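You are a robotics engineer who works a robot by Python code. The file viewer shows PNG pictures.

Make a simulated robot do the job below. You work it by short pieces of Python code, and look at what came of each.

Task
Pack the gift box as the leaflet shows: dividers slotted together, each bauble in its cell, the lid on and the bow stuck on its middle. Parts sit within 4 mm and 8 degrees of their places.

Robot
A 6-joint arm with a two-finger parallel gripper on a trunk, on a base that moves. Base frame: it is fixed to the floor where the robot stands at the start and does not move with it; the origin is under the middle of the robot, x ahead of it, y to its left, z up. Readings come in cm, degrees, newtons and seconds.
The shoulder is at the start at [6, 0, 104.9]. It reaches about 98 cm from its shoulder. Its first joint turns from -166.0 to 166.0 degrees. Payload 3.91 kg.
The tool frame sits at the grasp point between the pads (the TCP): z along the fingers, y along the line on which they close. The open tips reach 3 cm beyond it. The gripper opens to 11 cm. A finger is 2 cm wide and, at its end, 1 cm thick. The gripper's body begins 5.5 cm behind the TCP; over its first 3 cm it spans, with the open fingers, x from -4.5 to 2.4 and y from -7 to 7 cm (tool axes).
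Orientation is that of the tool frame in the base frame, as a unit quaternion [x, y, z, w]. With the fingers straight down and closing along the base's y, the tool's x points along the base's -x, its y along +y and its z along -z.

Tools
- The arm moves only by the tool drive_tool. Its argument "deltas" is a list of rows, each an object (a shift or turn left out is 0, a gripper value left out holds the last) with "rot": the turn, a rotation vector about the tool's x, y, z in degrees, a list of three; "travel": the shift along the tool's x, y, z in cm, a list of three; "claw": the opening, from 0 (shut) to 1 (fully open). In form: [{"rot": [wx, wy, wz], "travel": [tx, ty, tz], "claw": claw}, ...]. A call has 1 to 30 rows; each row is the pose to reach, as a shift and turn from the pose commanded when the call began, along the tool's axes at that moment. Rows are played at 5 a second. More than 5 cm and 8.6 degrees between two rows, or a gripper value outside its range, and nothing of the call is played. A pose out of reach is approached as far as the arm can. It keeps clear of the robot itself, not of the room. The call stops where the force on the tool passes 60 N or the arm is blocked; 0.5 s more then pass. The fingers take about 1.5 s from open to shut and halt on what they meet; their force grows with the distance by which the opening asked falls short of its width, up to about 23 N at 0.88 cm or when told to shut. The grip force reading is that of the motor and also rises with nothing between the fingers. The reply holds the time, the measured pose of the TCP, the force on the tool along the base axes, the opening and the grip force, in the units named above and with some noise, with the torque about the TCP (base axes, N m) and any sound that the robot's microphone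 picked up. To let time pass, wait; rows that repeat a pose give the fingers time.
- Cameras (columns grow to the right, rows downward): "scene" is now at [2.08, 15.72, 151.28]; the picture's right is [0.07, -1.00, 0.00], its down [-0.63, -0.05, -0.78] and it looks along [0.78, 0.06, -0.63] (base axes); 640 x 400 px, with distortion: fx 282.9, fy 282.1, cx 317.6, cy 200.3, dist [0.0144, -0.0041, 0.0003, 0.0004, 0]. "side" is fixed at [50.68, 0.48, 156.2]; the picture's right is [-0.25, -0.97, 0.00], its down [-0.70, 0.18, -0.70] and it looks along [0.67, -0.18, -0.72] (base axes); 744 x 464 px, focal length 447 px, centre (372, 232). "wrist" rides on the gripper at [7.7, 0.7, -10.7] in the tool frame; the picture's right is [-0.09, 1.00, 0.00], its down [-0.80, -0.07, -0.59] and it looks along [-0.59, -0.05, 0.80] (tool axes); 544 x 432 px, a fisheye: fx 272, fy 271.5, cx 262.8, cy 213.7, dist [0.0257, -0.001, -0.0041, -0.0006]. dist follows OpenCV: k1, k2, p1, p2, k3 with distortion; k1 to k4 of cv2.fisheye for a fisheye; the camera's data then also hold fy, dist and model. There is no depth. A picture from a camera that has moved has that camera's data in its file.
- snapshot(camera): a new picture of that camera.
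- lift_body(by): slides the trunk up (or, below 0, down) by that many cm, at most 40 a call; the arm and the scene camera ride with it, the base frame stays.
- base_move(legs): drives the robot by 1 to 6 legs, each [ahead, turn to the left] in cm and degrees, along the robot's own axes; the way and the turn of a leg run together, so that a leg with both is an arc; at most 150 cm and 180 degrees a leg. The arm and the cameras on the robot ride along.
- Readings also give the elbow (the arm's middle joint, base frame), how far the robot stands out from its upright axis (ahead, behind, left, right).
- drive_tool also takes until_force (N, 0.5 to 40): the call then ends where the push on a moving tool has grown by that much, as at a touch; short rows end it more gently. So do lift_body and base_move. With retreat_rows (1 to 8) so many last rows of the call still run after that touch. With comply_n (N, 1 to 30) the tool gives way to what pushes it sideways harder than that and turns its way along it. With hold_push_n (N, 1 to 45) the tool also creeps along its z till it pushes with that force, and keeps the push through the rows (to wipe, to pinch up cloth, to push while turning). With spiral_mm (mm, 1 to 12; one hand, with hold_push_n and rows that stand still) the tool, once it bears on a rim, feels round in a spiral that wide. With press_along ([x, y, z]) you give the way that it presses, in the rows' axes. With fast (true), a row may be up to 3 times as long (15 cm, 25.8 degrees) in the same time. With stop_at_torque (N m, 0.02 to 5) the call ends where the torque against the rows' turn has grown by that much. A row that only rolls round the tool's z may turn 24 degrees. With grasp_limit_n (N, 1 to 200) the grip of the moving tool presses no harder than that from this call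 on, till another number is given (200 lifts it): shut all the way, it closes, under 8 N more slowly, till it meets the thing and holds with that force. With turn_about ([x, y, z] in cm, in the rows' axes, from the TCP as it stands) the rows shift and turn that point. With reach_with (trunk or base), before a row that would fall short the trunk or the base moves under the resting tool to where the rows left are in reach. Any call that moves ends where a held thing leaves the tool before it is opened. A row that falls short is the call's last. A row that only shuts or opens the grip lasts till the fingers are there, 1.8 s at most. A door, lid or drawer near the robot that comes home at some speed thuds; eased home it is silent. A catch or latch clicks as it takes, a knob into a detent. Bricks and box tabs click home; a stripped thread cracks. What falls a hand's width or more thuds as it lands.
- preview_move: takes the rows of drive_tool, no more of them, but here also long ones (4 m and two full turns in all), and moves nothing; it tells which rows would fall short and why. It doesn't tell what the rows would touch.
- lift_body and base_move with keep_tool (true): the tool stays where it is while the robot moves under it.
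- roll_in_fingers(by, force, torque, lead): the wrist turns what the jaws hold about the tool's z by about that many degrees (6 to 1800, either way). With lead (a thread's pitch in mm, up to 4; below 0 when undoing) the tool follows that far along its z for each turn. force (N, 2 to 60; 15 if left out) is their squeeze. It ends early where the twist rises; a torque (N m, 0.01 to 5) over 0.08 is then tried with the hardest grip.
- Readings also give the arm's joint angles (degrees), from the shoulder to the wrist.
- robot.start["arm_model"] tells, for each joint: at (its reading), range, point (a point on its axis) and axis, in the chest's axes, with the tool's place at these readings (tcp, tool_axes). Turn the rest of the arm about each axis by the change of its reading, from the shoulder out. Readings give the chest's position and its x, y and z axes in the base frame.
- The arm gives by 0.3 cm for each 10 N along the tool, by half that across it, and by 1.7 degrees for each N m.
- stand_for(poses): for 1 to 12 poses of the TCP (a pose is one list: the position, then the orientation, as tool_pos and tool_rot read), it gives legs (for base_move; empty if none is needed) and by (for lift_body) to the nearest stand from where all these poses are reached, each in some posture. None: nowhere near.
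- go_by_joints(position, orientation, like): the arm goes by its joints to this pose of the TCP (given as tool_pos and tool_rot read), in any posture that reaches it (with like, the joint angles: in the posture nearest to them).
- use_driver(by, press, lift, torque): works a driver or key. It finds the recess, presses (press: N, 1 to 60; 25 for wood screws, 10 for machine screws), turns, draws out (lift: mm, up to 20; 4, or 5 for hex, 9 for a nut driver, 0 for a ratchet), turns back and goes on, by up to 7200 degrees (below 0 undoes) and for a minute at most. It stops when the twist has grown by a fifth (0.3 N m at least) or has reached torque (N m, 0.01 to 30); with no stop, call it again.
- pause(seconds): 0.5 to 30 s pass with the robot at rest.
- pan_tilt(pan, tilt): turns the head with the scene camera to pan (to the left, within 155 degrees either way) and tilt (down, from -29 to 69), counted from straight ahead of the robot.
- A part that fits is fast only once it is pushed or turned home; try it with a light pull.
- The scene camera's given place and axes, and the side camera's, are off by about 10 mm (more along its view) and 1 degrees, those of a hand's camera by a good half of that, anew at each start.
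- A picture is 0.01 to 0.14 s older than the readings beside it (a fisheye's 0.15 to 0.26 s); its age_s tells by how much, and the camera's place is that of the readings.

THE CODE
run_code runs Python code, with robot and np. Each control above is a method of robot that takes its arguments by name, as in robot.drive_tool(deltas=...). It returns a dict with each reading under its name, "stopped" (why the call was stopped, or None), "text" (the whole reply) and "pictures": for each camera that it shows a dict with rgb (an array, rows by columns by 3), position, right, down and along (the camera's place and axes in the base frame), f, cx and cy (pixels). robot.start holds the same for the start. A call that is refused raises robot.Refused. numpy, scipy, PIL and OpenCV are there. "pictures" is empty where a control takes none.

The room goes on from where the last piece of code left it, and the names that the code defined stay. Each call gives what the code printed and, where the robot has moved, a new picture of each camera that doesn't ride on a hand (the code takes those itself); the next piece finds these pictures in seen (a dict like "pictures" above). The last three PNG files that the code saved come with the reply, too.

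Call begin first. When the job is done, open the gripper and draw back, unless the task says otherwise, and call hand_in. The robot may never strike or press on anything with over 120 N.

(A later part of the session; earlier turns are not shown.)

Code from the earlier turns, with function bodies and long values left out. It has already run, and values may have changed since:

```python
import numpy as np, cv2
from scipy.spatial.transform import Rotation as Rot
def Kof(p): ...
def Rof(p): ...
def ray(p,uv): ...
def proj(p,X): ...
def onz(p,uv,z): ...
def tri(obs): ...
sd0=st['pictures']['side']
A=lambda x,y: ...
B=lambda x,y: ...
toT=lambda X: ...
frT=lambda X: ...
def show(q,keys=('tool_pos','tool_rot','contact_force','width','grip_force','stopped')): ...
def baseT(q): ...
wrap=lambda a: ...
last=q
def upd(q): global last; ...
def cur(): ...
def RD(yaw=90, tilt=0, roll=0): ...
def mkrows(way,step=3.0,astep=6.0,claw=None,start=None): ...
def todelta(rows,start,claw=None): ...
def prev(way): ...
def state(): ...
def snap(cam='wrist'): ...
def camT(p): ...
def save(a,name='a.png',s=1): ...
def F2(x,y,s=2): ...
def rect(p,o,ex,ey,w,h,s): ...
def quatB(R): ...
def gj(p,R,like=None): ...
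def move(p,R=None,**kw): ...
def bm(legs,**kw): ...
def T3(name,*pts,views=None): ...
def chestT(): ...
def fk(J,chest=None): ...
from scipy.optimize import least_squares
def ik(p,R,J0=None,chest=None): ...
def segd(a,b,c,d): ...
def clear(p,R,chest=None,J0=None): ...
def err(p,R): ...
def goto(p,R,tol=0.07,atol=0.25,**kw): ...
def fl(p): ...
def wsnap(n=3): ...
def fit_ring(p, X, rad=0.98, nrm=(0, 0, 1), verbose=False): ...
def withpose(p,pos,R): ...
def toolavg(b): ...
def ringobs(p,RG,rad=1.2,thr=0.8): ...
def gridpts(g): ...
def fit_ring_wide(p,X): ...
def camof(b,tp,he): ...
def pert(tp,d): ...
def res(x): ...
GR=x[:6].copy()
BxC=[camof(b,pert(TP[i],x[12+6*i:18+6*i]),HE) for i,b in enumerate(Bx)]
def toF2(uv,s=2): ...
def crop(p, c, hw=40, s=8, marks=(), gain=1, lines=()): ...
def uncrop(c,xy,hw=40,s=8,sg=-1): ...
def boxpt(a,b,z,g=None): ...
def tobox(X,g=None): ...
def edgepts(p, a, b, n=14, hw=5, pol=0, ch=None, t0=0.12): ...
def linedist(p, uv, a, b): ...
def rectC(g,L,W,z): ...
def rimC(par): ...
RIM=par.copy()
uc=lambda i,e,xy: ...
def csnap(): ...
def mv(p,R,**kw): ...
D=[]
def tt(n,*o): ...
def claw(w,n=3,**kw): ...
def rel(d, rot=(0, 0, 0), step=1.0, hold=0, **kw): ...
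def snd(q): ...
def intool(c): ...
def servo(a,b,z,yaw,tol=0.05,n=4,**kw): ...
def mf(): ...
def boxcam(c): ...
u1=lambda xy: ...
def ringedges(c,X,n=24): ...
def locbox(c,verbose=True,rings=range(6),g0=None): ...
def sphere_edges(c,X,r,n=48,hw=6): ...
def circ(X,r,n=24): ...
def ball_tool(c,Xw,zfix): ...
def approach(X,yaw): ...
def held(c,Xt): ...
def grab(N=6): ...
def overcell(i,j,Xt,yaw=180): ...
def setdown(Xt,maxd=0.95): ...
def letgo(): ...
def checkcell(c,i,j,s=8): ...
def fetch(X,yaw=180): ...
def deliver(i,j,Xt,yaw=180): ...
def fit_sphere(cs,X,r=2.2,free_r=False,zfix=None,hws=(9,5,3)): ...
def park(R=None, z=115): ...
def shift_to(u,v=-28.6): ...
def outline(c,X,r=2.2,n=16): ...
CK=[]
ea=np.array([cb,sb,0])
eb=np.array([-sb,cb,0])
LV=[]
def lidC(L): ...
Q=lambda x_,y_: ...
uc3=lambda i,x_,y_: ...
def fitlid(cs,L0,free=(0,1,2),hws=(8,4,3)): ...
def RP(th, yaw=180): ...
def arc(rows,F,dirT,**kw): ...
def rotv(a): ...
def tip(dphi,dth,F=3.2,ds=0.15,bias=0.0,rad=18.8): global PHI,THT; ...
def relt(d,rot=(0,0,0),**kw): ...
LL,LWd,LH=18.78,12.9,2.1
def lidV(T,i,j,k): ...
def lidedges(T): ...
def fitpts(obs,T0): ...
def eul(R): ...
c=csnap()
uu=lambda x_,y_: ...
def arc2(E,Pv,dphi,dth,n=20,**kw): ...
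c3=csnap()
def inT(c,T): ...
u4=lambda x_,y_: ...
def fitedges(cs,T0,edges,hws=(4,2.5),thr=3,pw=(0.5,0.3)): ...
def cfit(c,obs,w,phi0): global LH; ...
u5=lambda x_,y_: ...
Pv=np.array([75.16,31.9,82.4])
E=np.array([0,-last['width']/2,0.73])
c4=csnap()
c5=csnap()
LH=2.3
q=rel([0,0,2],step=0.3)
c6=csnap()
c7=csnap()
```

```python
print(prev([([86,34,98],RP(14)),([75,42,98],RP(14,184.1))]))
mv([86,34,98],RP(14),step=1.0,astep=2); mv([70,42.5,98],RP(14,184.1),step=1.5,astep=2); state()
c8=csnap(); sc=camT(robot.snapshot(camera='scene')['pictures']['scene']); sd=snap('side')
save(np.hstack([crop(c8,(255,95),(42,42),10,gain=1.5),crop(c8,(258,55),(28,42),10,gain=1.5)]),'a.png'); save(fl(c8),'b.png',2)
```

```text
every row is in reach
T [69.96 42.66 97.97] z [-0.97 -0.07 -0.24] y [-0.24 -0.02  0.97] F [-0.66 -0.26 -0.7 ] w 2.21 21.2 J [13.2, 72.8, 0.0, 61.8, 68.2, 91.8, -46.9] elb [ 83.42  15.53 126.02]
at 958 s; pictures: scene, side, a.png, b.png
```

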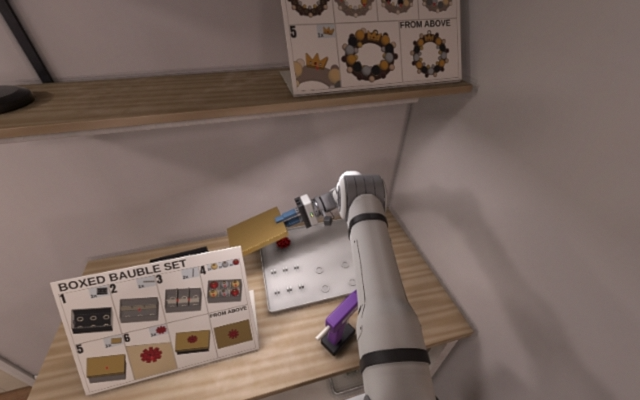

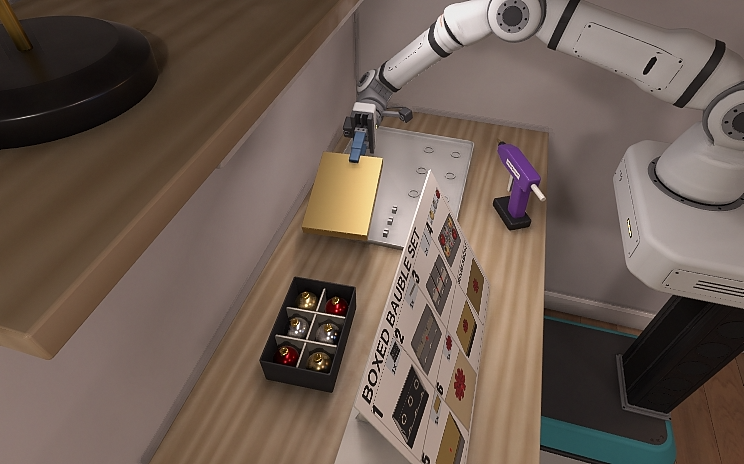

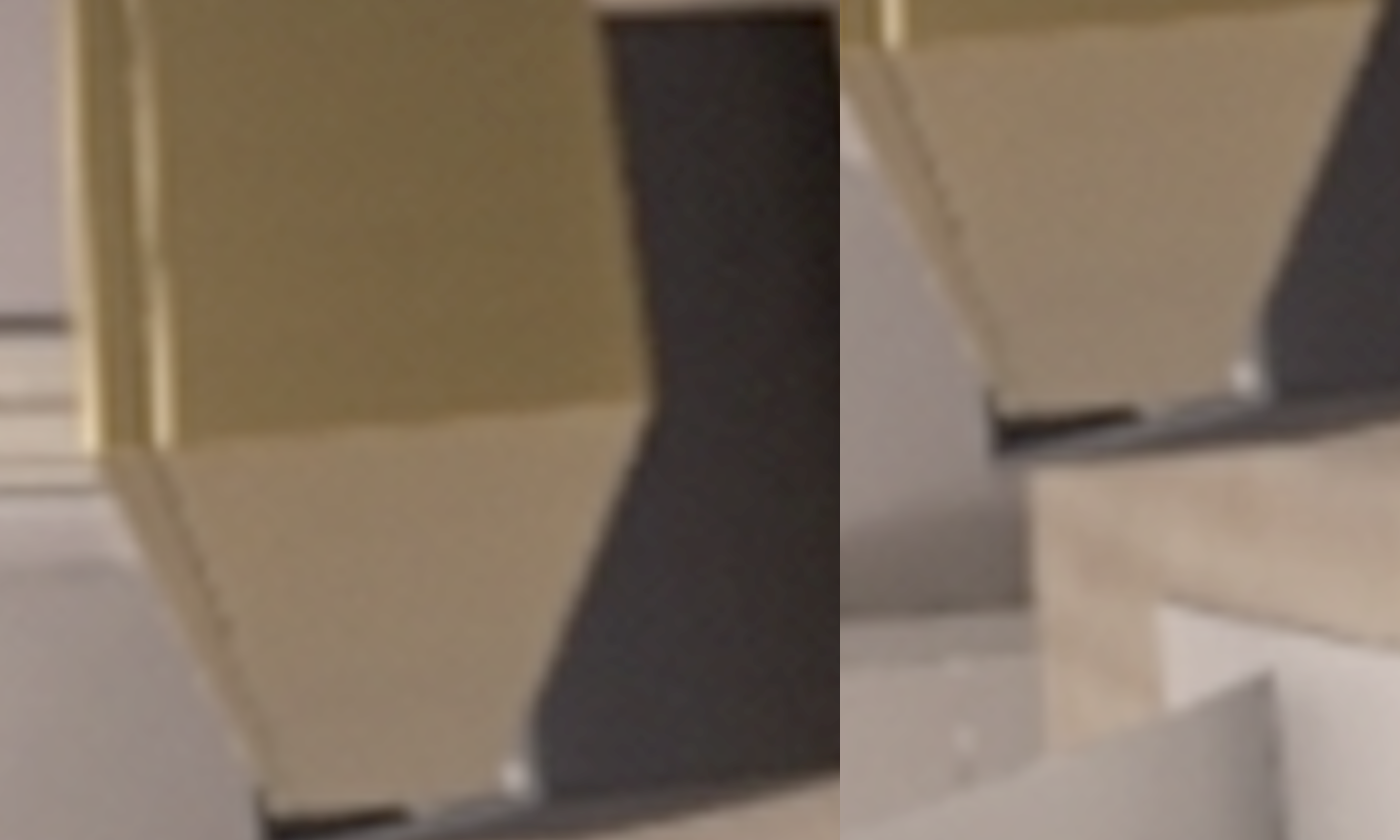

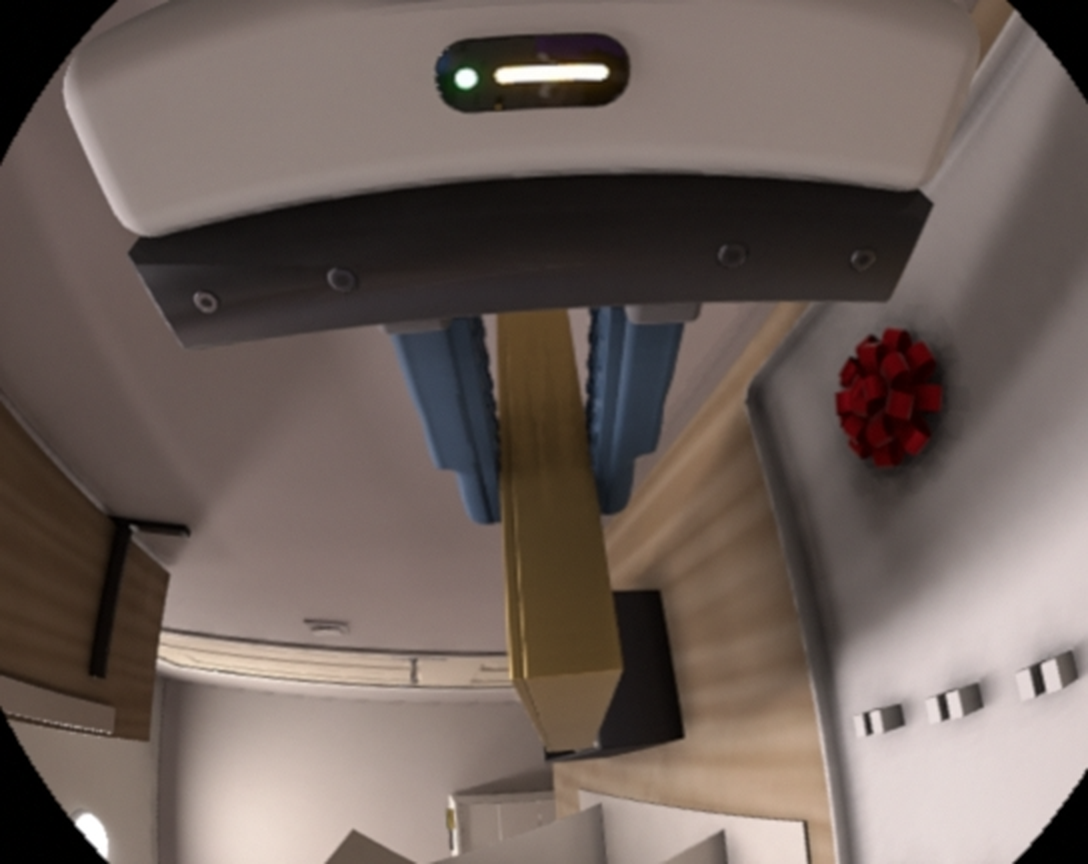

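```python
S0=camT(sd0); GR0=np.array([33.91,40.1,82.57,3.93,5.91,5.91]); LID0=[83.18,31.65,-0.2,18.79,12.93,84.54]
P3=[[63.33,46.36,84.55],[78.26,42.42,84.55],[97.82,27.27,84.55],[98.72,39.88,84.55],[91.33,44.2,84.55]]; P2=[A(310,381),A(414,269),A(636,165),A(502,138),A(435,174)]
P2=[np.array(p)-1/3 for p in P2]
C0=rectC(GR0,RIM[3],RIM[4],RIM[5])
P3+=[C0[2],C0[1],C0[3]]; P2+=[np.array(A(195,559))-1/3,np.array(A(379,590))-1/3,np.array(A(89,807))-1/3]
def adj(c,x): return withpose(c,c['position']+x[:3],Rot.from_rotvec(x[3:],degrees=True).as_matrix()@Rof(c))
s=least_squares(lambda x:np.r_[(proj(adj(S0,x),P3)-np.array(P2)).ravel()/0.5,x[:3]/1.2,x[3:]/1],np.zeros(6)); xs_=s.x; print(xs_,s.fun[:-6]*.5)
for it in range(2):
    Sc=adj(S0,xs_); E=[]
    for a,b in [(C0[1],C0[2]),(C0[2],C0[3]),(C0[0]-[0,0,6.15],C0[3]-[0,0,6.15])]:
        E.append((a,b,np.array([u for u,s_ in edgepts(Sc,a,b,hw=2.5) if s_>8])))
    Cl=lidC(LID0)
    for a,b in [(Cl[1],Cl[2]),(Cl[2],Cl[3])]: E.append((a,b,np.array([u for u,s_ in edgepts(Sc,a,b,hw=2.5,ch=(1,0,-1)) if s_>8])))
    E=E[:2]+E[3:]
    RP2=[(X,proj(Sc,fit_ring(Sc,X,1.2)[0])) for X in gridpts(GR0)[[1,2,4,5]]]
    def f(x):
        c_=adj(S0,x)
        return np.concatenate([(proj(c_,P3)-np.array(P2)).ravel()/0.6]+[linedist(c_,e,a,b)/0.5 for a,b,e in E]+[(proj(c_,X)-u)/0.2 for X,u in RP2]+[x[:3]/1.2,x[3:]/1])
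    s=least_squares(f,xs_,loss='soft_l1');xs_=s.x;print(xs_,np.sqrt(np.mean(s.fun**2)))
SC=adj(S0,xs_)
def side(): 
    c=dict(SC); c['rgb']=robot.snapshot(camera='side')['pictures']['side']['rgb']; return c
sd=side()
h=intool(c8); u6=lambda x_,y_:uncrop((255,95),(x_,y_),(42,42),10)
RL0=np.array([[0,-1,0],[0,0,1],[-1,0,0.]])   # lid axes in the tool frame
def mkH(x): 
    Rh=Rot.from_rotvec(x[3:],degrees=True).as_matrix()@RL0; return (x[:3]-Rh@[LL/2,0,0],Rh)
ob=[((1,-1,1),u6(86,455)),((1,-1,0),u6(657,398)),((-1,-1,1),u6(268,818)),((-1,-1,0),u6(505,797))]
def f(x):
    T=mkH(x); return np.concatenate([(proj(h,lidV(T,*ijk))-uv)/w for (ijk,uv),w in zip(ob,(.4,.4,.4,1))]+[[(x[1]+1.15)/.03,x[3]/.3,x[5]/.3]])
s=least_squares(f,[-.6,-1.15,.7,0,0,0]);print(s.x,s.fun);HX=s.x
def lidW(c,x=None):
    T=mkH(HX if x is None else x);p,R=c['tool'];return (p+R@T[0],R@T[1])
save(np.hstack([crop(sd,(340,205),(55,65),6),crop(sd,(340,205),(55,65),6,lines=lidedges(lidW(c8)))]),'a.png')
```

```text
[ 0.04 -0.33  1.08 -0.45  0.72  0.49] [ 0.32 -0.08  0.2   0.01 -0.57  0.14  0.04 -0.19  0.4   0.45 -0.12 -0.83 -0.3  -0.45  0.1   0.89]
[ 0.24  0.03 -0.03 -0.37  0.36  0.33] 0.5520475582517121
[ 0.24  0.03 -0.04 -0.37  0.36  0.33] 0.5526229381551313
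[-0.64 -1.17  0.85  0.41  1.18 -0.29] [ 0.13  0.54 -0.1  -0.54 -0.05 -0.03  1.46 -0.06 -0.51  1.35 -0.98]
at 958 s; pictures: a.png
```

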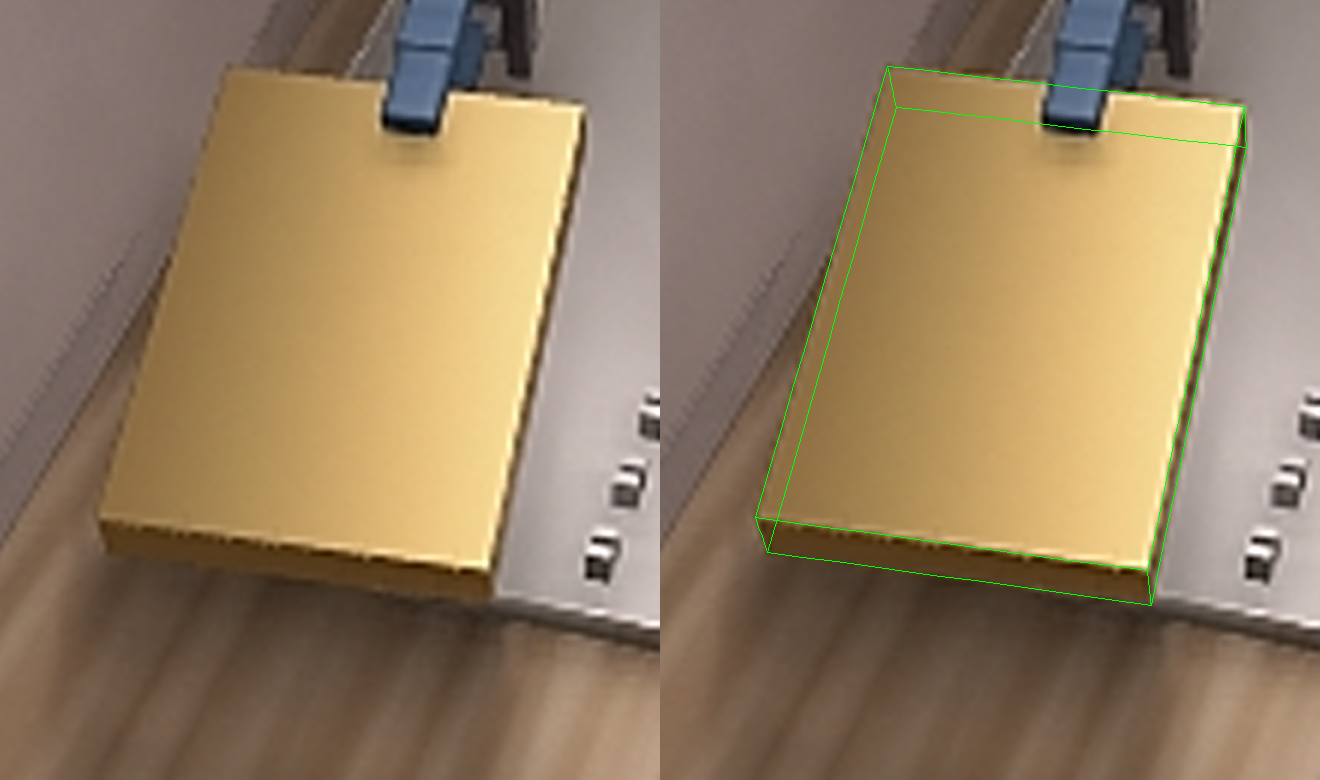

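```python
def sidebox(sd,sides=(1,2)):
    g=GR.copy()
    for hw in(3,2):
        C=rectC(g,RIM[3],RIM[4],RIM[5]); dz=np.array([0,0,-6.2])
        Ed=[(k,(k+1)%4,0) for k in sides]+[(3,0,1),(0,1,1)]
        E=[(a,b,lo,np.array([u for u,s_ in edgepts(sd,C[a]+dz*lo,C[b]+dz*lo,hw=hw) if s_>8])) for a,b,lo in Ed]
        def f(x):
            g=GR.copy();g[[0,1,3]]+=x;C=rectC(g,RIM[3],RIM[4],RIM[5]);return np.concatenate([linedist(sd,e,C[a]+dz*lo,C[b]+dz*lo) for a,b,lo,e in E if len(e)>2])
        s=least_squares(f,np.zeros(3),loss='cauchy',f_scale=.4);g=GR.copy();g[[0,1,3]]+=s.x
    return s.x
print('start',sidebox(SC),'expected',GR0[[0,1,3]]-GR[[0,1,3]],'now',sidebox(sd))
def tool_for(ac,bc,zfar,beta):
    Rl=Rot.from_euler('z',GR[3],degrees=True).as_matrix()@rotv(beta)
    far=boxpt(ac-LL/2,bc,zfar); pl=far+Rl@[LL/2,0,0]; T=mkH(HX)
    R=Rl@T[1].T; return pl-R@T[0],R
p1,R1=tool_for(2.6,0,92.5,10); p2,R2=tool_for(2.6,0,89.2,4.5); print(p1,p2); clear(p2,R2)
print(prev([(p1,R1),(p2,R2)]))
mv(p1,R1,step=1.5,astep=2); mv(p2,R2,step=0.5,astep=1,until_force=3); state()
def lidrep(c,sd=None):
    T=lidW(c); print('by hand: far',tobox(lidV(T,-1,0,0)),'near',tobox(lidV(T,1,0,0)),'ypr',eul(T[1])-[GR[3],0,0]); return T
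c9=csnap(); sd=side(); T=lidrep(c9)
Cb=rectC(GR,RIM[3],RIM[4],RIM[5]); BL=[(Cb[k],Cb[(k+1)%4]) for k in range(4)]+[(X,X-[0,0,6.2]) for X in Cb]
save(np.hstack([crop(sd,(312,325),(58,75),6,gain=1.3),crop(sd,(312,325),(58,75),6,gain=1.3,lines=lidedges(T)+BL)]),'a.png')
save(np.hstack([crop(c9,(215,125),(100,110),3.5,gain=1.5),crop(c9,(215,125),(100,110),3.5,gain=1.5,lines=lidedges(T)+BL)]),'b.png')
```

```text
start [ 0.02  0.01 -0.36] expected [ 0.05  0.01 -0.17] now [-0.02  0.07 -0.19]
[46.21 40.33 97.05] [46.56 40.36 91.9 ]
[46.56 40.36 91.9 ] J [ -6.  80.   0.  65.  91.  84. -54.] err 0.0 leaf: fore 13.1 hand 21.9 elbow [ 70.  17. 121.] wrist [67. 41. 93.]
every row is in reach
T [46.33 40.33 91.83] z [-1.   -0.05 -0.07] y [-0.07  0.    1.  ] F [ 0.65 -1.13 -0.8 ] w 2.21 21.5 J [-6.7, 79.8, 0.0, 64.7, 90.9, 84.2, -54.0] elb [ 69.48  16.95 121.44]
by hand: far [-6.96 -0.03 89.08] near [11.76 -0.   90.57] ypr [ 0.08 -4.57 -0.06]
at 966 s; pictures: scene, side, a.png, b.png
```

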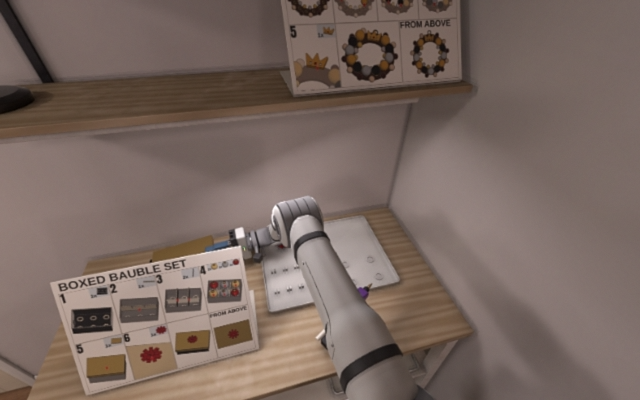

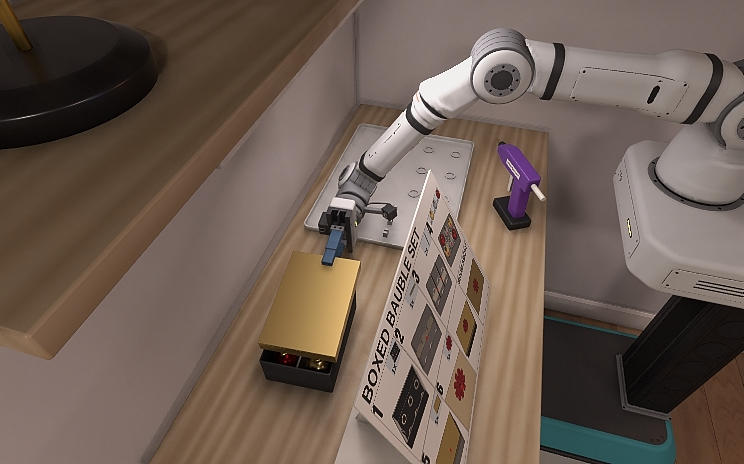

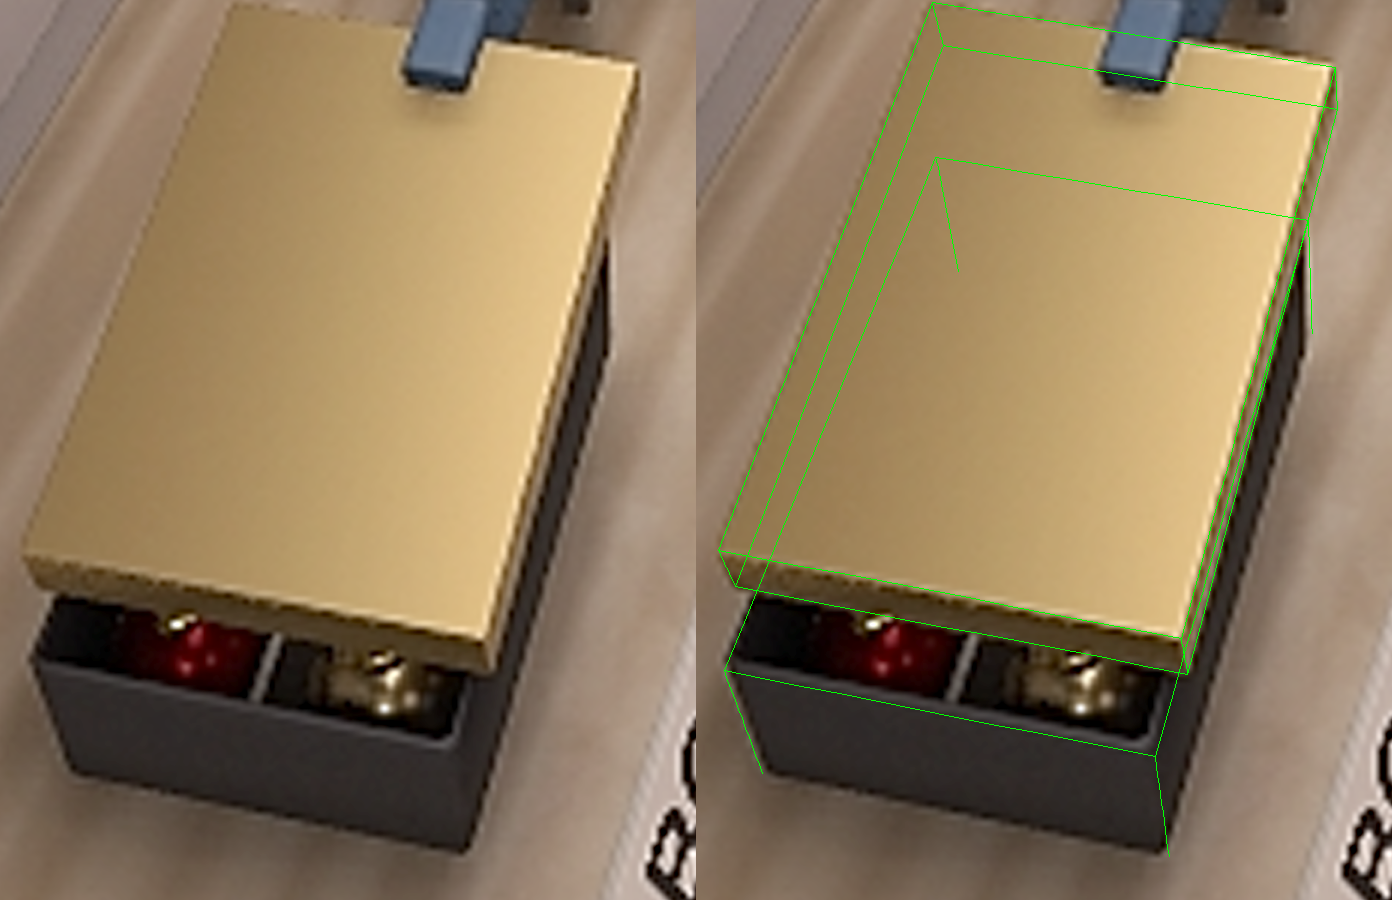

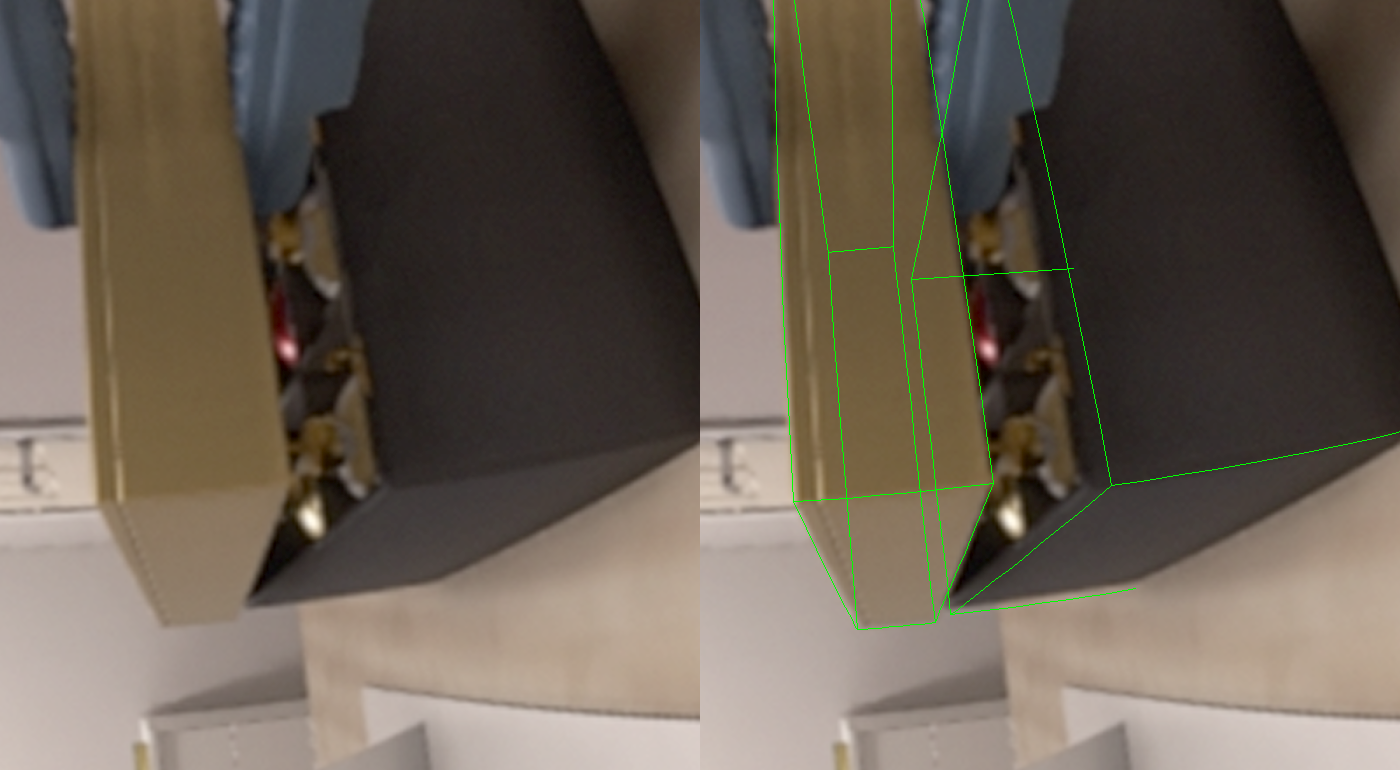

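```python
def boxV(x,i,j,k):
    g=GR.copy();g[[0,1,3]]+=x[:3]; return boxpt(i*9.05,j*6.1,82.1+x[3] if k==0 else 88.3+x[4],g)
def boxlines(x): return [(boxV(x,*a),boxV(x,*b)) for a,b in [((1,-1,0),(1,1,0)),((1,-1,1),(1,1,1)),((1,-1,0),(-1,-1,0)),((1,-1,1),(-1,-1,1)),((-1,-1,0),(-1,-1,1)),((1,1,0),(1,1,1)),((1,-1,0),(1,-1,1)),((-1,-1,0),(-1,1,0)),((-1,1,0),(-1,1,1)),((-1,-1,1),(-1,1,1))]]
def boxfit(cs_edges,x0=np.zeros(5),pw=(.3,.3,1,.15,.5)):
    x=np.array(x0,float)
    for hw in(5,3,2.5):
        E=[]
        for c,eds in cs_edges:
            for a,b,t0,t1 in eds:
                A_,B_=boxV(x,*a),boxV(x,*b)
                e=[u for u,s_ in edgepts(c,A_+(B_-A_)*t0,A_+(B_-A_)*t1,n=12,hw=hw,t0=0.02) if s_>4 and (c.get('model')!='fisheye' or u[1]<262)]
                if len(e)>3: E.append((c,a,b,np.array(e)))
        s=least_squares(lambda x:np.concatenate([linedist(c,e,boxV(x,*a),boxV(x,*b))/.5 for c,a,b,e in E]+[x/np.array(pw)]),x,loss='cauchy');x=s.x
    print('box',x,[(a,b,len(e),round(float(np.mean(linedist(c,e,boxV(x,*a),boxV(x,*b)))),2)) for c,a,b,e in E]); return x
WE=[((1,-1,0),(1,1,0),.05,.9),((1,-1,0),(-1,-1,0),.05,.9),((-1,-1,0),(-1,-1,1),.1,.9),((1,1,0),(1,1,1),.1,.6)]
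SE=[((-1,-1,0),(-1,1,0),.1,.9),((1,-1,0),(-1,-1,0),.1,.9),((-1,1,0),(-1,1,1),.15,.85),((1,-1,0),(1,-1,1),.1,.6)]
xw=boxfit([(c9,WE)]); xsd=boxfit([(sd,SE)])
LE=[((-1,1,1),(1,1,1),.05,.95),((1,-1,1),(1,1,1),.6,.95),((1,-1,1),(1,1,1),.03,.3),((-1,-1,1),(1,-1,1),.05,.95),((-1,-1,1),(-1,1,1),.05,.95)]
def sidelid(sd,T0,hws=(3,2)):
    x=np.zeros(3)
    mk=lambda x:(T0[0]+[x[0],x[1],0],Rot.from_euler('z',x[2],degrees=True).as_matrix()@T0[1])
    for hw in hws:
        T=mk(x);E=[]
        for a,b,t0,t1 in LE:
            A_,B_=lidV(T,*a),lidV(T,*b)
            e=[u for u,s_ in edgepts(sd,A_+(B_-A_)*t0,A_+(B_-A_)*t1,n=14,hw=hw,t0=0.02,ch=(.6,.6,-.6)) if s_>3]
            if len(e)>3: E.append((a,b,np.array(e)))
        s=least_squares(lambda x:np.concatenate([linedist(sd,e,lidV(mk(x),*a),lidV(mk(x),*b))/.4 for a,b,e in E]),x,loss='cauchy');x=s.x
    T=mk(x);print('side: far',tobox(lidV(T,-1,0,0)),'near',tobox(lidV(T,1,0,0)),'shift',x,[round(float(np.mean(linedist(sd,e,lidV(T,*a),lidV(T,*b)))),2) for a,b,e in E]);return T
Ts=sidelid(sd,T)
save(np.hstack([crop(c9,(190,140),(110,135),3.2,gain=2),crop(c9,(190,140),(110,135),3.2,gain=2,lines=boxlines(xw)[:7])]),'b.png')
```

```text
box [-0.62  0.21 -0.2  -0.37  0.  ] [((1, -1, 0), (1, 1, 0), 9, 0.0), ((1, -1, 0), (-1, -1, 0), 12, 0.04), ((-1, -1, 0), (-1, -1, 1), 12, -0.02), ((1, 1, 0), (1, 1, 1), 12, -0.01)]
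box [ 0.57  0.38 -0.02 -1.49 -0.  ] [((-1, -1, 0), (-1, 1, 0), 12, -0.01), ((1, -1, 0), (-1, -1, 0), 12, 0.01), ((-1, 1, 0), (-1, 1, 1), 12, 0.03), ((1, -1, 0), (1, -1, 1), 12, -0.03)]
side: far [-6.99 -0.11 89.08] near [11.73  0.13 90.57] shift [-0.03  0.02  0.67] [0.61, 0.09, 0.25, -0.21, -0.24]
at 966 s; pictures: b.png
```

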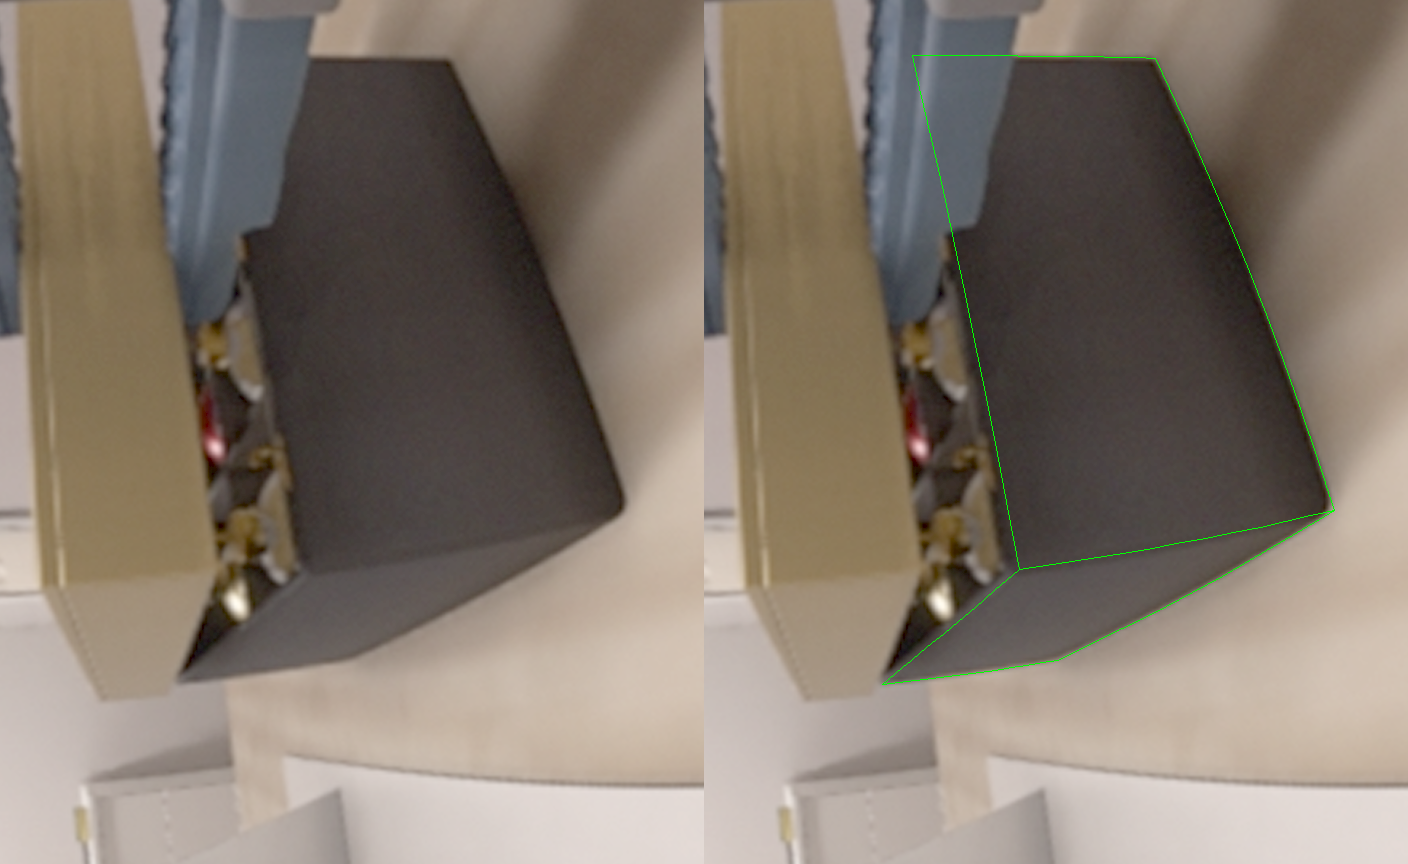

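```python
def boxres(c,g,dim,hw=None,E=None):
    # dim: L, W, ztop, zbottom, corner radius.  Uses only outline edges seen against the table.
    L,W,zt,zb,rc=dim; cb_=tobox(c['position'],g); ed=[]
    for k,(n_,h_,l_) in enumerate([((0,-1),W/2,L/2),((1,0),L/2,W/2),((0,1),W/2,L/2),((-1,0),L/2,W/2)]):
        n_=np.array(n_,float);t_=np.array([-n_[1],n_[0]]);vis=cb_[:2]@n_>h_
        ed.append((vis,boxpt(*(n_*h_-t_*(l_-.6)),zb if vis else zt,g),boxpt(*(n_*h_+t_*(l_-.6)),zb if vis else zt,g)))
    lines=[(a,b) for _,a,b in ed]
    for k,(i,j) in enumerate([(1,-1),(1,1),(-1,1),(-1,-1)]):
        if ed[k][0]!=ed[(k+1)%4][0]:
            ctr=np.array([i*(L/2-rc),j*(W/2-rc)]);d=ctr-cb_[:2];d/=np.linalg.norm(d);n_=np.array([-d[1],d[0]]);n_*=np.sign(n_@[i,j])
            lines.append((boxpt(*(ctr+n_*rc),zb+.5,g),boxpt(*(ctr+n_*rc),zt-1.5,g)))
        else: lines.append(None)
    return lines
views=[(c_,GR0,.02,None) for c_ in BxC]+[(c_,GR,.02,None) for c_ in CK]+[(D[0],GR0,.06,None),(D[1],GR0,.06,None),(D[2],GR0,.06,None),(LV[0],GR,.06,None),(c8,GR,.06,[0,1,5]),(c9,GR,.06,[0,1,5,7]),(SC,GR0,.1,None)]
dim=np.array([18.1,12.2,88.3,82.1,0.3]); off_=np.zeros((len(views),3))
sh=lambda c,o:withpose(c,c['position']+o,Rof(c))
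for hw in(5,3):
    E=[]
    for vi,(c_,g,sg,use) in enumerate(views):
        for k,ln in enumerate(boxres(sh(c_,off_[vi]),g,dim)):
            if ln is None or (use and k not in use): continue
            e=[u for u,s_ in edgepts(sh(c_,off_[vi]),*ln,n=10,hw=hw,t0=.03) if s_>12 and (c_.get('model')!='fisheye' or u[1]<250)]
            if len(e)>3: E.append((vi,k,ray(c_,np.array(e))))
    def f(x):
        dm=x[:5];o=x[5:].reshape(-1,3);r=[];Ls_={}
        for vi,k,dd in E:
            c_,g,sg,_=views[vi];pos=c_['position']+o[vi]
            if vi not in Ls_: Ls_[vi]=boxres(sh(c_,o[vi]),g,dm)
            ln=Ls_[vi][k]
            if ln is None: r.append(np.zeros(len(dd)));continue
            n=np.cross(ln[0]-pos,ln[1]-pos);n/=np.linalg.norm(n);r.append(dd@n*c_['f']/.5)
        return np.concatenate(r+[(o/np.array([v[2] for v in views])[:,None]).ravel()])
    s=least_squares(f,np.r_[dim,off_.ravel()],loss='soft_l1');dim=s.x[:5];off_=s.x[5:].reshape(-1,3);print(dim,np.median(abs(s.fun))*.5)
print(off_[-7:]); r_=s.fun; i0=0
for vi,k,dd in E:
    if vi>=15: print(vi,k,len(dd),round(r_[i0:i0+len(dd)].mean()*.5,2),end=' | ')
    i0+=len(dd)
```

```text
[18.04 12.14 88.35 82.16  0.63] 0.077978059111852
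[18.04 12.14 88.35 82.15  0.63] 0.07605183480223489
[[ 0.03  0.02 -0.04]
 [ 0.09  0.04 -0.07]
 [ 0.12  0.17 -0.02]
 [-0.01  0.06  0.04]
 [ 0.08 -0.19  0.03]
 [ 0.03 -0.11 -0.01]
 [ 0.19  0.07 -0.22]]
15 0 8 0.05 | 15 1 10 -0.04 | 15 2 6 0.02 | 15 5 10 0.01 | 16 0 6 0.03 | 16 1 10 -0.0 | 16 2 4 0.17 | 16 5 10 -0.06 | 17 1 10 -0.03 | 17 5 10 -0.07 | 18 1 10 0.05 | 18 5 10 -0.05 | 19 0 10 -0.41 | 19 1 10 0.07 | 19 5 8 -0.34 | 20 0 10 0.09 | 20 1 4 -0.09 | 20 7 10 0.19 | 21 0 10 -0.02 | 21 1 10 0.08 | 21 2 10 -0.05 | 21 3 8 -0.03 | 21 4 10 0.31 | 21 6 10 -0.37 |
at 966 s; pictures: none, as the robot has not moved
```

```python
DIM=dim.copy()
def wristbox(c,use=(0,1,5,7)):
    o=np.zeros(4)
    def cam(o): return sh(c,o[:3]),np.r_[GR[:3],GR[3]+o[3],GR[4:]]
    for hw in(5,3):
        c_,g=cam(o);E=[]
        for k,ln in enumerate(boxres(c_,g,DIM)):
            if ln is None or k not in use: continue
            e=[u for u,s_ in edgepts(c_,*ln,n=12,hw=hw,t0=.03) if s_>6 and u[1]<255]
            if len(e)>3: E.append((k,np.array(e)))
        def f(o):
            c_,g=cam(o);Ls_=boxres(c_,g,DIM);return np.concatenate([linedist(c_,e,*Ls_[k])/.5 for k,e in E]+[o/[.1,.3,.08,.3]])
        o=least_squares(f,o,loss='soft_l1').x
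    c_,g=cam(o);T=lidW(c);T=(T[0]+o[:3],T[1]);print('wrist: far',tobox(lidV(T,-1,0,0),g),'near',tobox(lidV(T,1,0,0),g),'o',o,[k for k,_ in E])
wristbox(c9)
rel(ea*0.25+eb*0.04,rot=[0,0,-0.4]); 
c=csnap(); T=lidrep(c); wristbox(c); sidelid(side(),T)
q=rel([0,0,-1.1],step=0.05,until_force=1.2); print(mf())
c10=csnap(); T=lidrep(c10); wristbox(c10); sd=side(); sidelid(sd,T)
save(np.hstack([crop(c10,(215,125),(90,110),4,gain=1.8),crop(sd,(312,325),(58,73.34),6,gain=1.3)[:880]]),'b.png')
```

```text
wrist: far [-6.95 -0.16 89.06] near [11.77 -0.06 90.56] o [ 0.02 -0.1  -0.02 -0.21] [0, 1, 7]
by hand: far [-6.56  0.17 89.16] near [12.16  0.02 90.68] ypr [-0.46 -4.64 -0.2 ]
wrist: far [-6.58  0.   89.12] near [12.14 -0.06 90.64] o [-0.   -0.14 -0.04 -0.27] [0, 1, 5, 7]
side: far [-6.71 -0.01 89.16] near [12.    0.12 90.68] shift [-0.15 -0.05  0.84] [0.64, -0.01, 0.17, -0.33, -0.2]
STOP stopped in row 13: the force on the tool changed by as much as was asked; the commanded pose now lies on the row's line, as far along as the tool got
[-0.04 -0.05  0.11]
by hand: far [-6.43  0.23 88.7 ] near [12.29  0.07 90.18] ypr [-0.5  -4.54  0.  ]
wrist: far [-6.48  0.07 88.66] near [12.24 -0.02 90.14] o [-0.05 -0.14 -0.04 -0.22] [0, 1, 5, 7]
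side: far [-6.6   0.08 88.7 ] near [12.12  0.16 90.18] shift [-0.17 -0.04  0.76] [0.77, -0.12, 0.16, -0.29, -0.11]
at 972 s; pictures: scene, side, b.png
```

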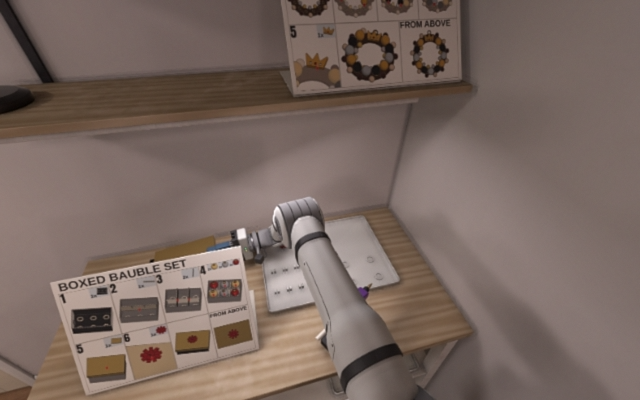

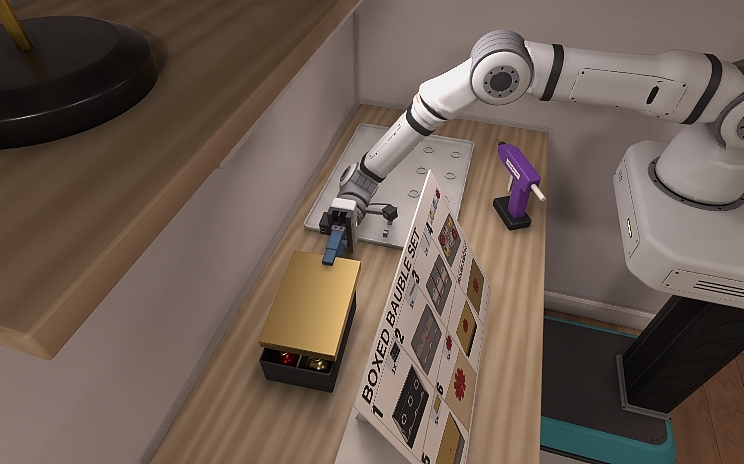

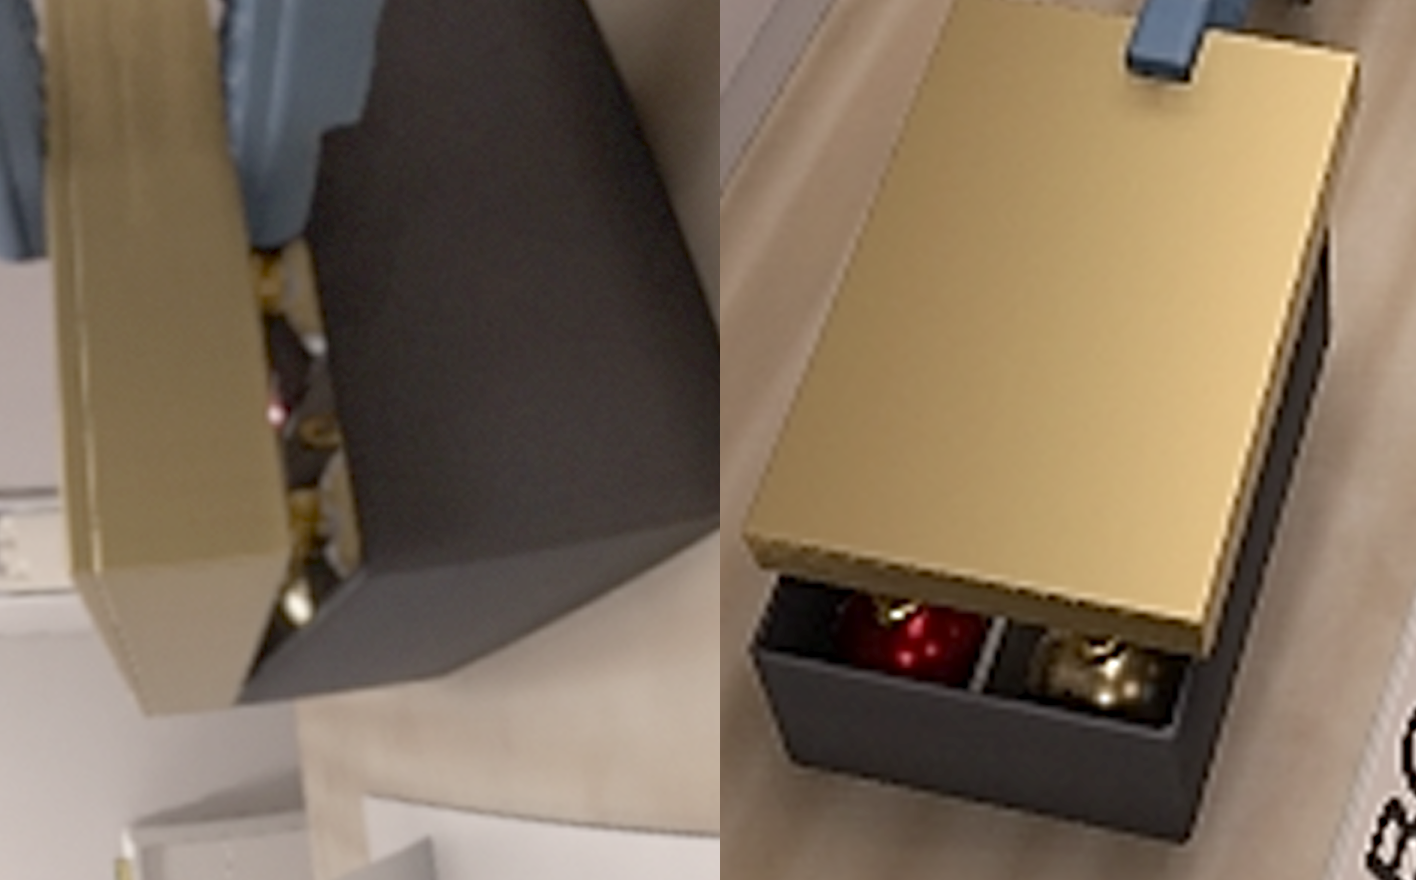

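```python
rel([0,0,-0.06]); ims=[]
for w in np.arange(2.6,7.1,0.4):
    q=claw(w,n=2); snd(q)
    if abs(w-4.6)<.01 or abs(w-5.8)<.01 or abs(w-7.0)<.01: ims.append(crop(csnap(),(215,135),(80,110),3,gain=1.8))
print(mf()); sd=side()
save(np.hstack(ims),'a.png'); save(crop(sd,(312,320),(58,80),6,gain=1.3),'b.png')
```

```text
[-0.05  0.04 -0.39]
at 983 s; pictures: scene, side, a.png, b.png
```

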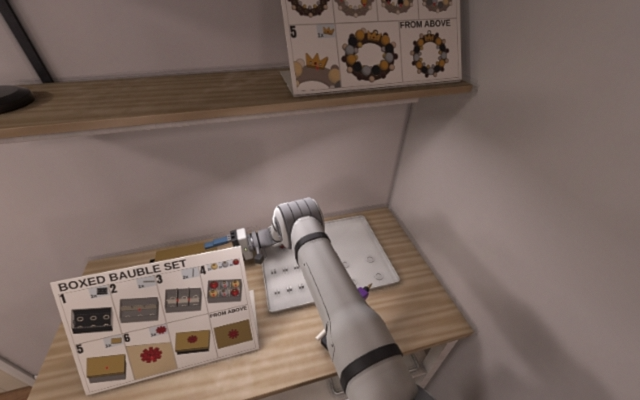

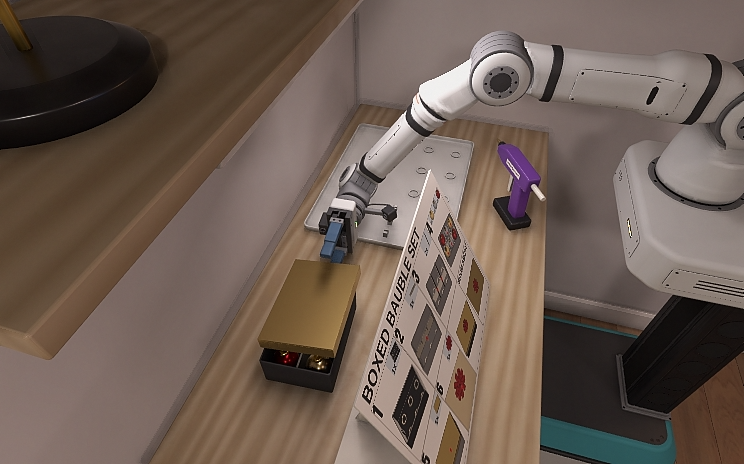

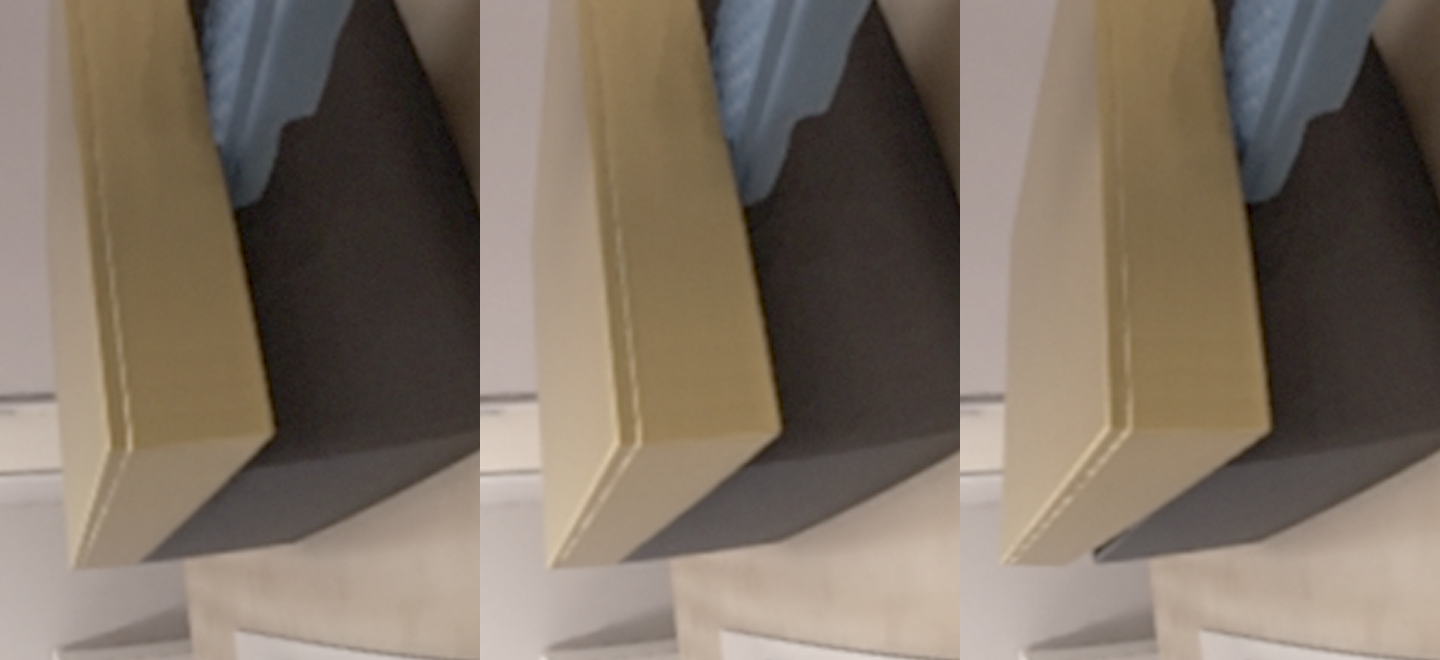

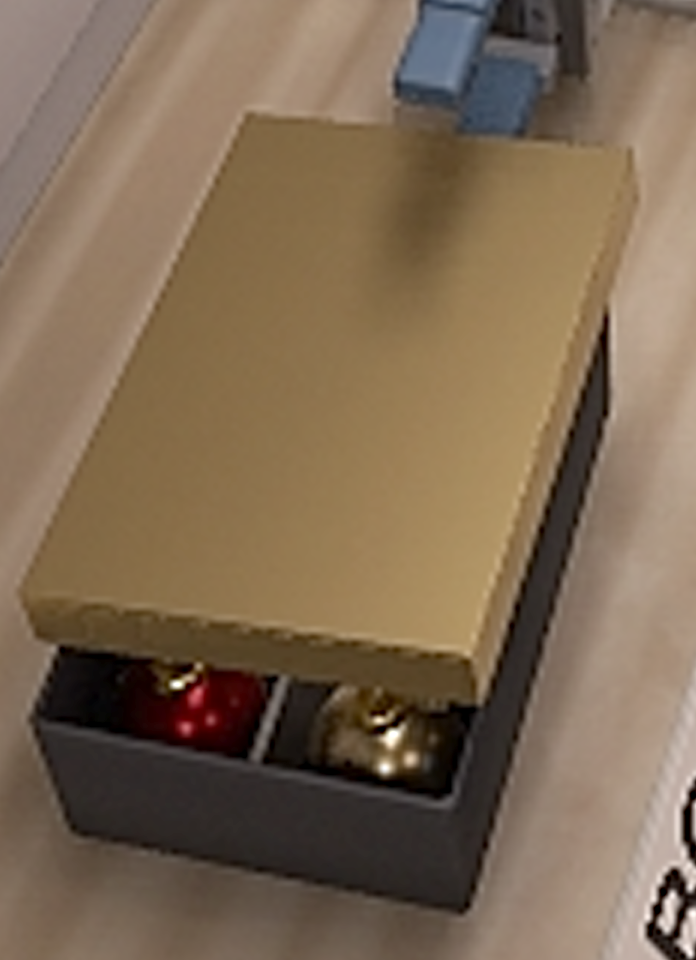

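```python
c11=csnap(); u7=lambda x_,y_:uncrop((215,135),(x_-960,y_),(80,110),3); u8=lambda x_,y_:uncrop((312,320),(x_,y_),(58,80),6,sg=1)
Rl=Rot.from_euler('z',GR[3],degrees=True).as_matrix(); T0=(boxpt(2.9,0,88.2),Rl)
cw=sh(c11,np.array([-0.03,-0.13,-0.04])); sd2=sh(sd,np.array([0.1,0.0,-0.1]))
TL,r_=fitpts([(cw,(1,-1,1),u7(1113,427)),(cw,(1,-1,0),u7(1270,430)),(cw,(-1,-1,1),u7(1003,565)),(cw,(-1,-1,0),u7(1065,563)),(cw,(-1,1,1),u7(1012,240)),(sd2,(1,1,1),u8(246,113)),(sd2,(1,-1,1),u8(632,149)),(sd2,(-1,1,1),u8(19,592)),(sd2,(-1,-1,1),u8(472,658))],T0)
print(r_,eul(TL[1])-[GR[3],0,0])
for i in(-1,1):
    for j in(-1,1): print(i,j,tobox(lidV(TL,i,j,0)))
save(np.hstack([crop(c11,(215,135),(80,110),4,gain=1.8),crop(cw,(215,135),(80,110),4,gain=1.8,lines=lidedges(TL))]),'a.png')
```

```text
[ 1.07 -0.3  -1.    0.64  0.97  0.41 -0.74 -0.88  0.26  0.74  0.45  0.3   0.52  0.99  0.02  0.48 -0.05  0.45] [-0.51  4.33 -5.36]
-1 -1 [-6.62 -6.22 89.74]
-1 1 [-6.6   6.62 88.54]
1 -1 [12.11 -6.39 88.33]
1 1 [12.13  6.45 87.13]
at 983 s; pictures: scene, side, a.png
```

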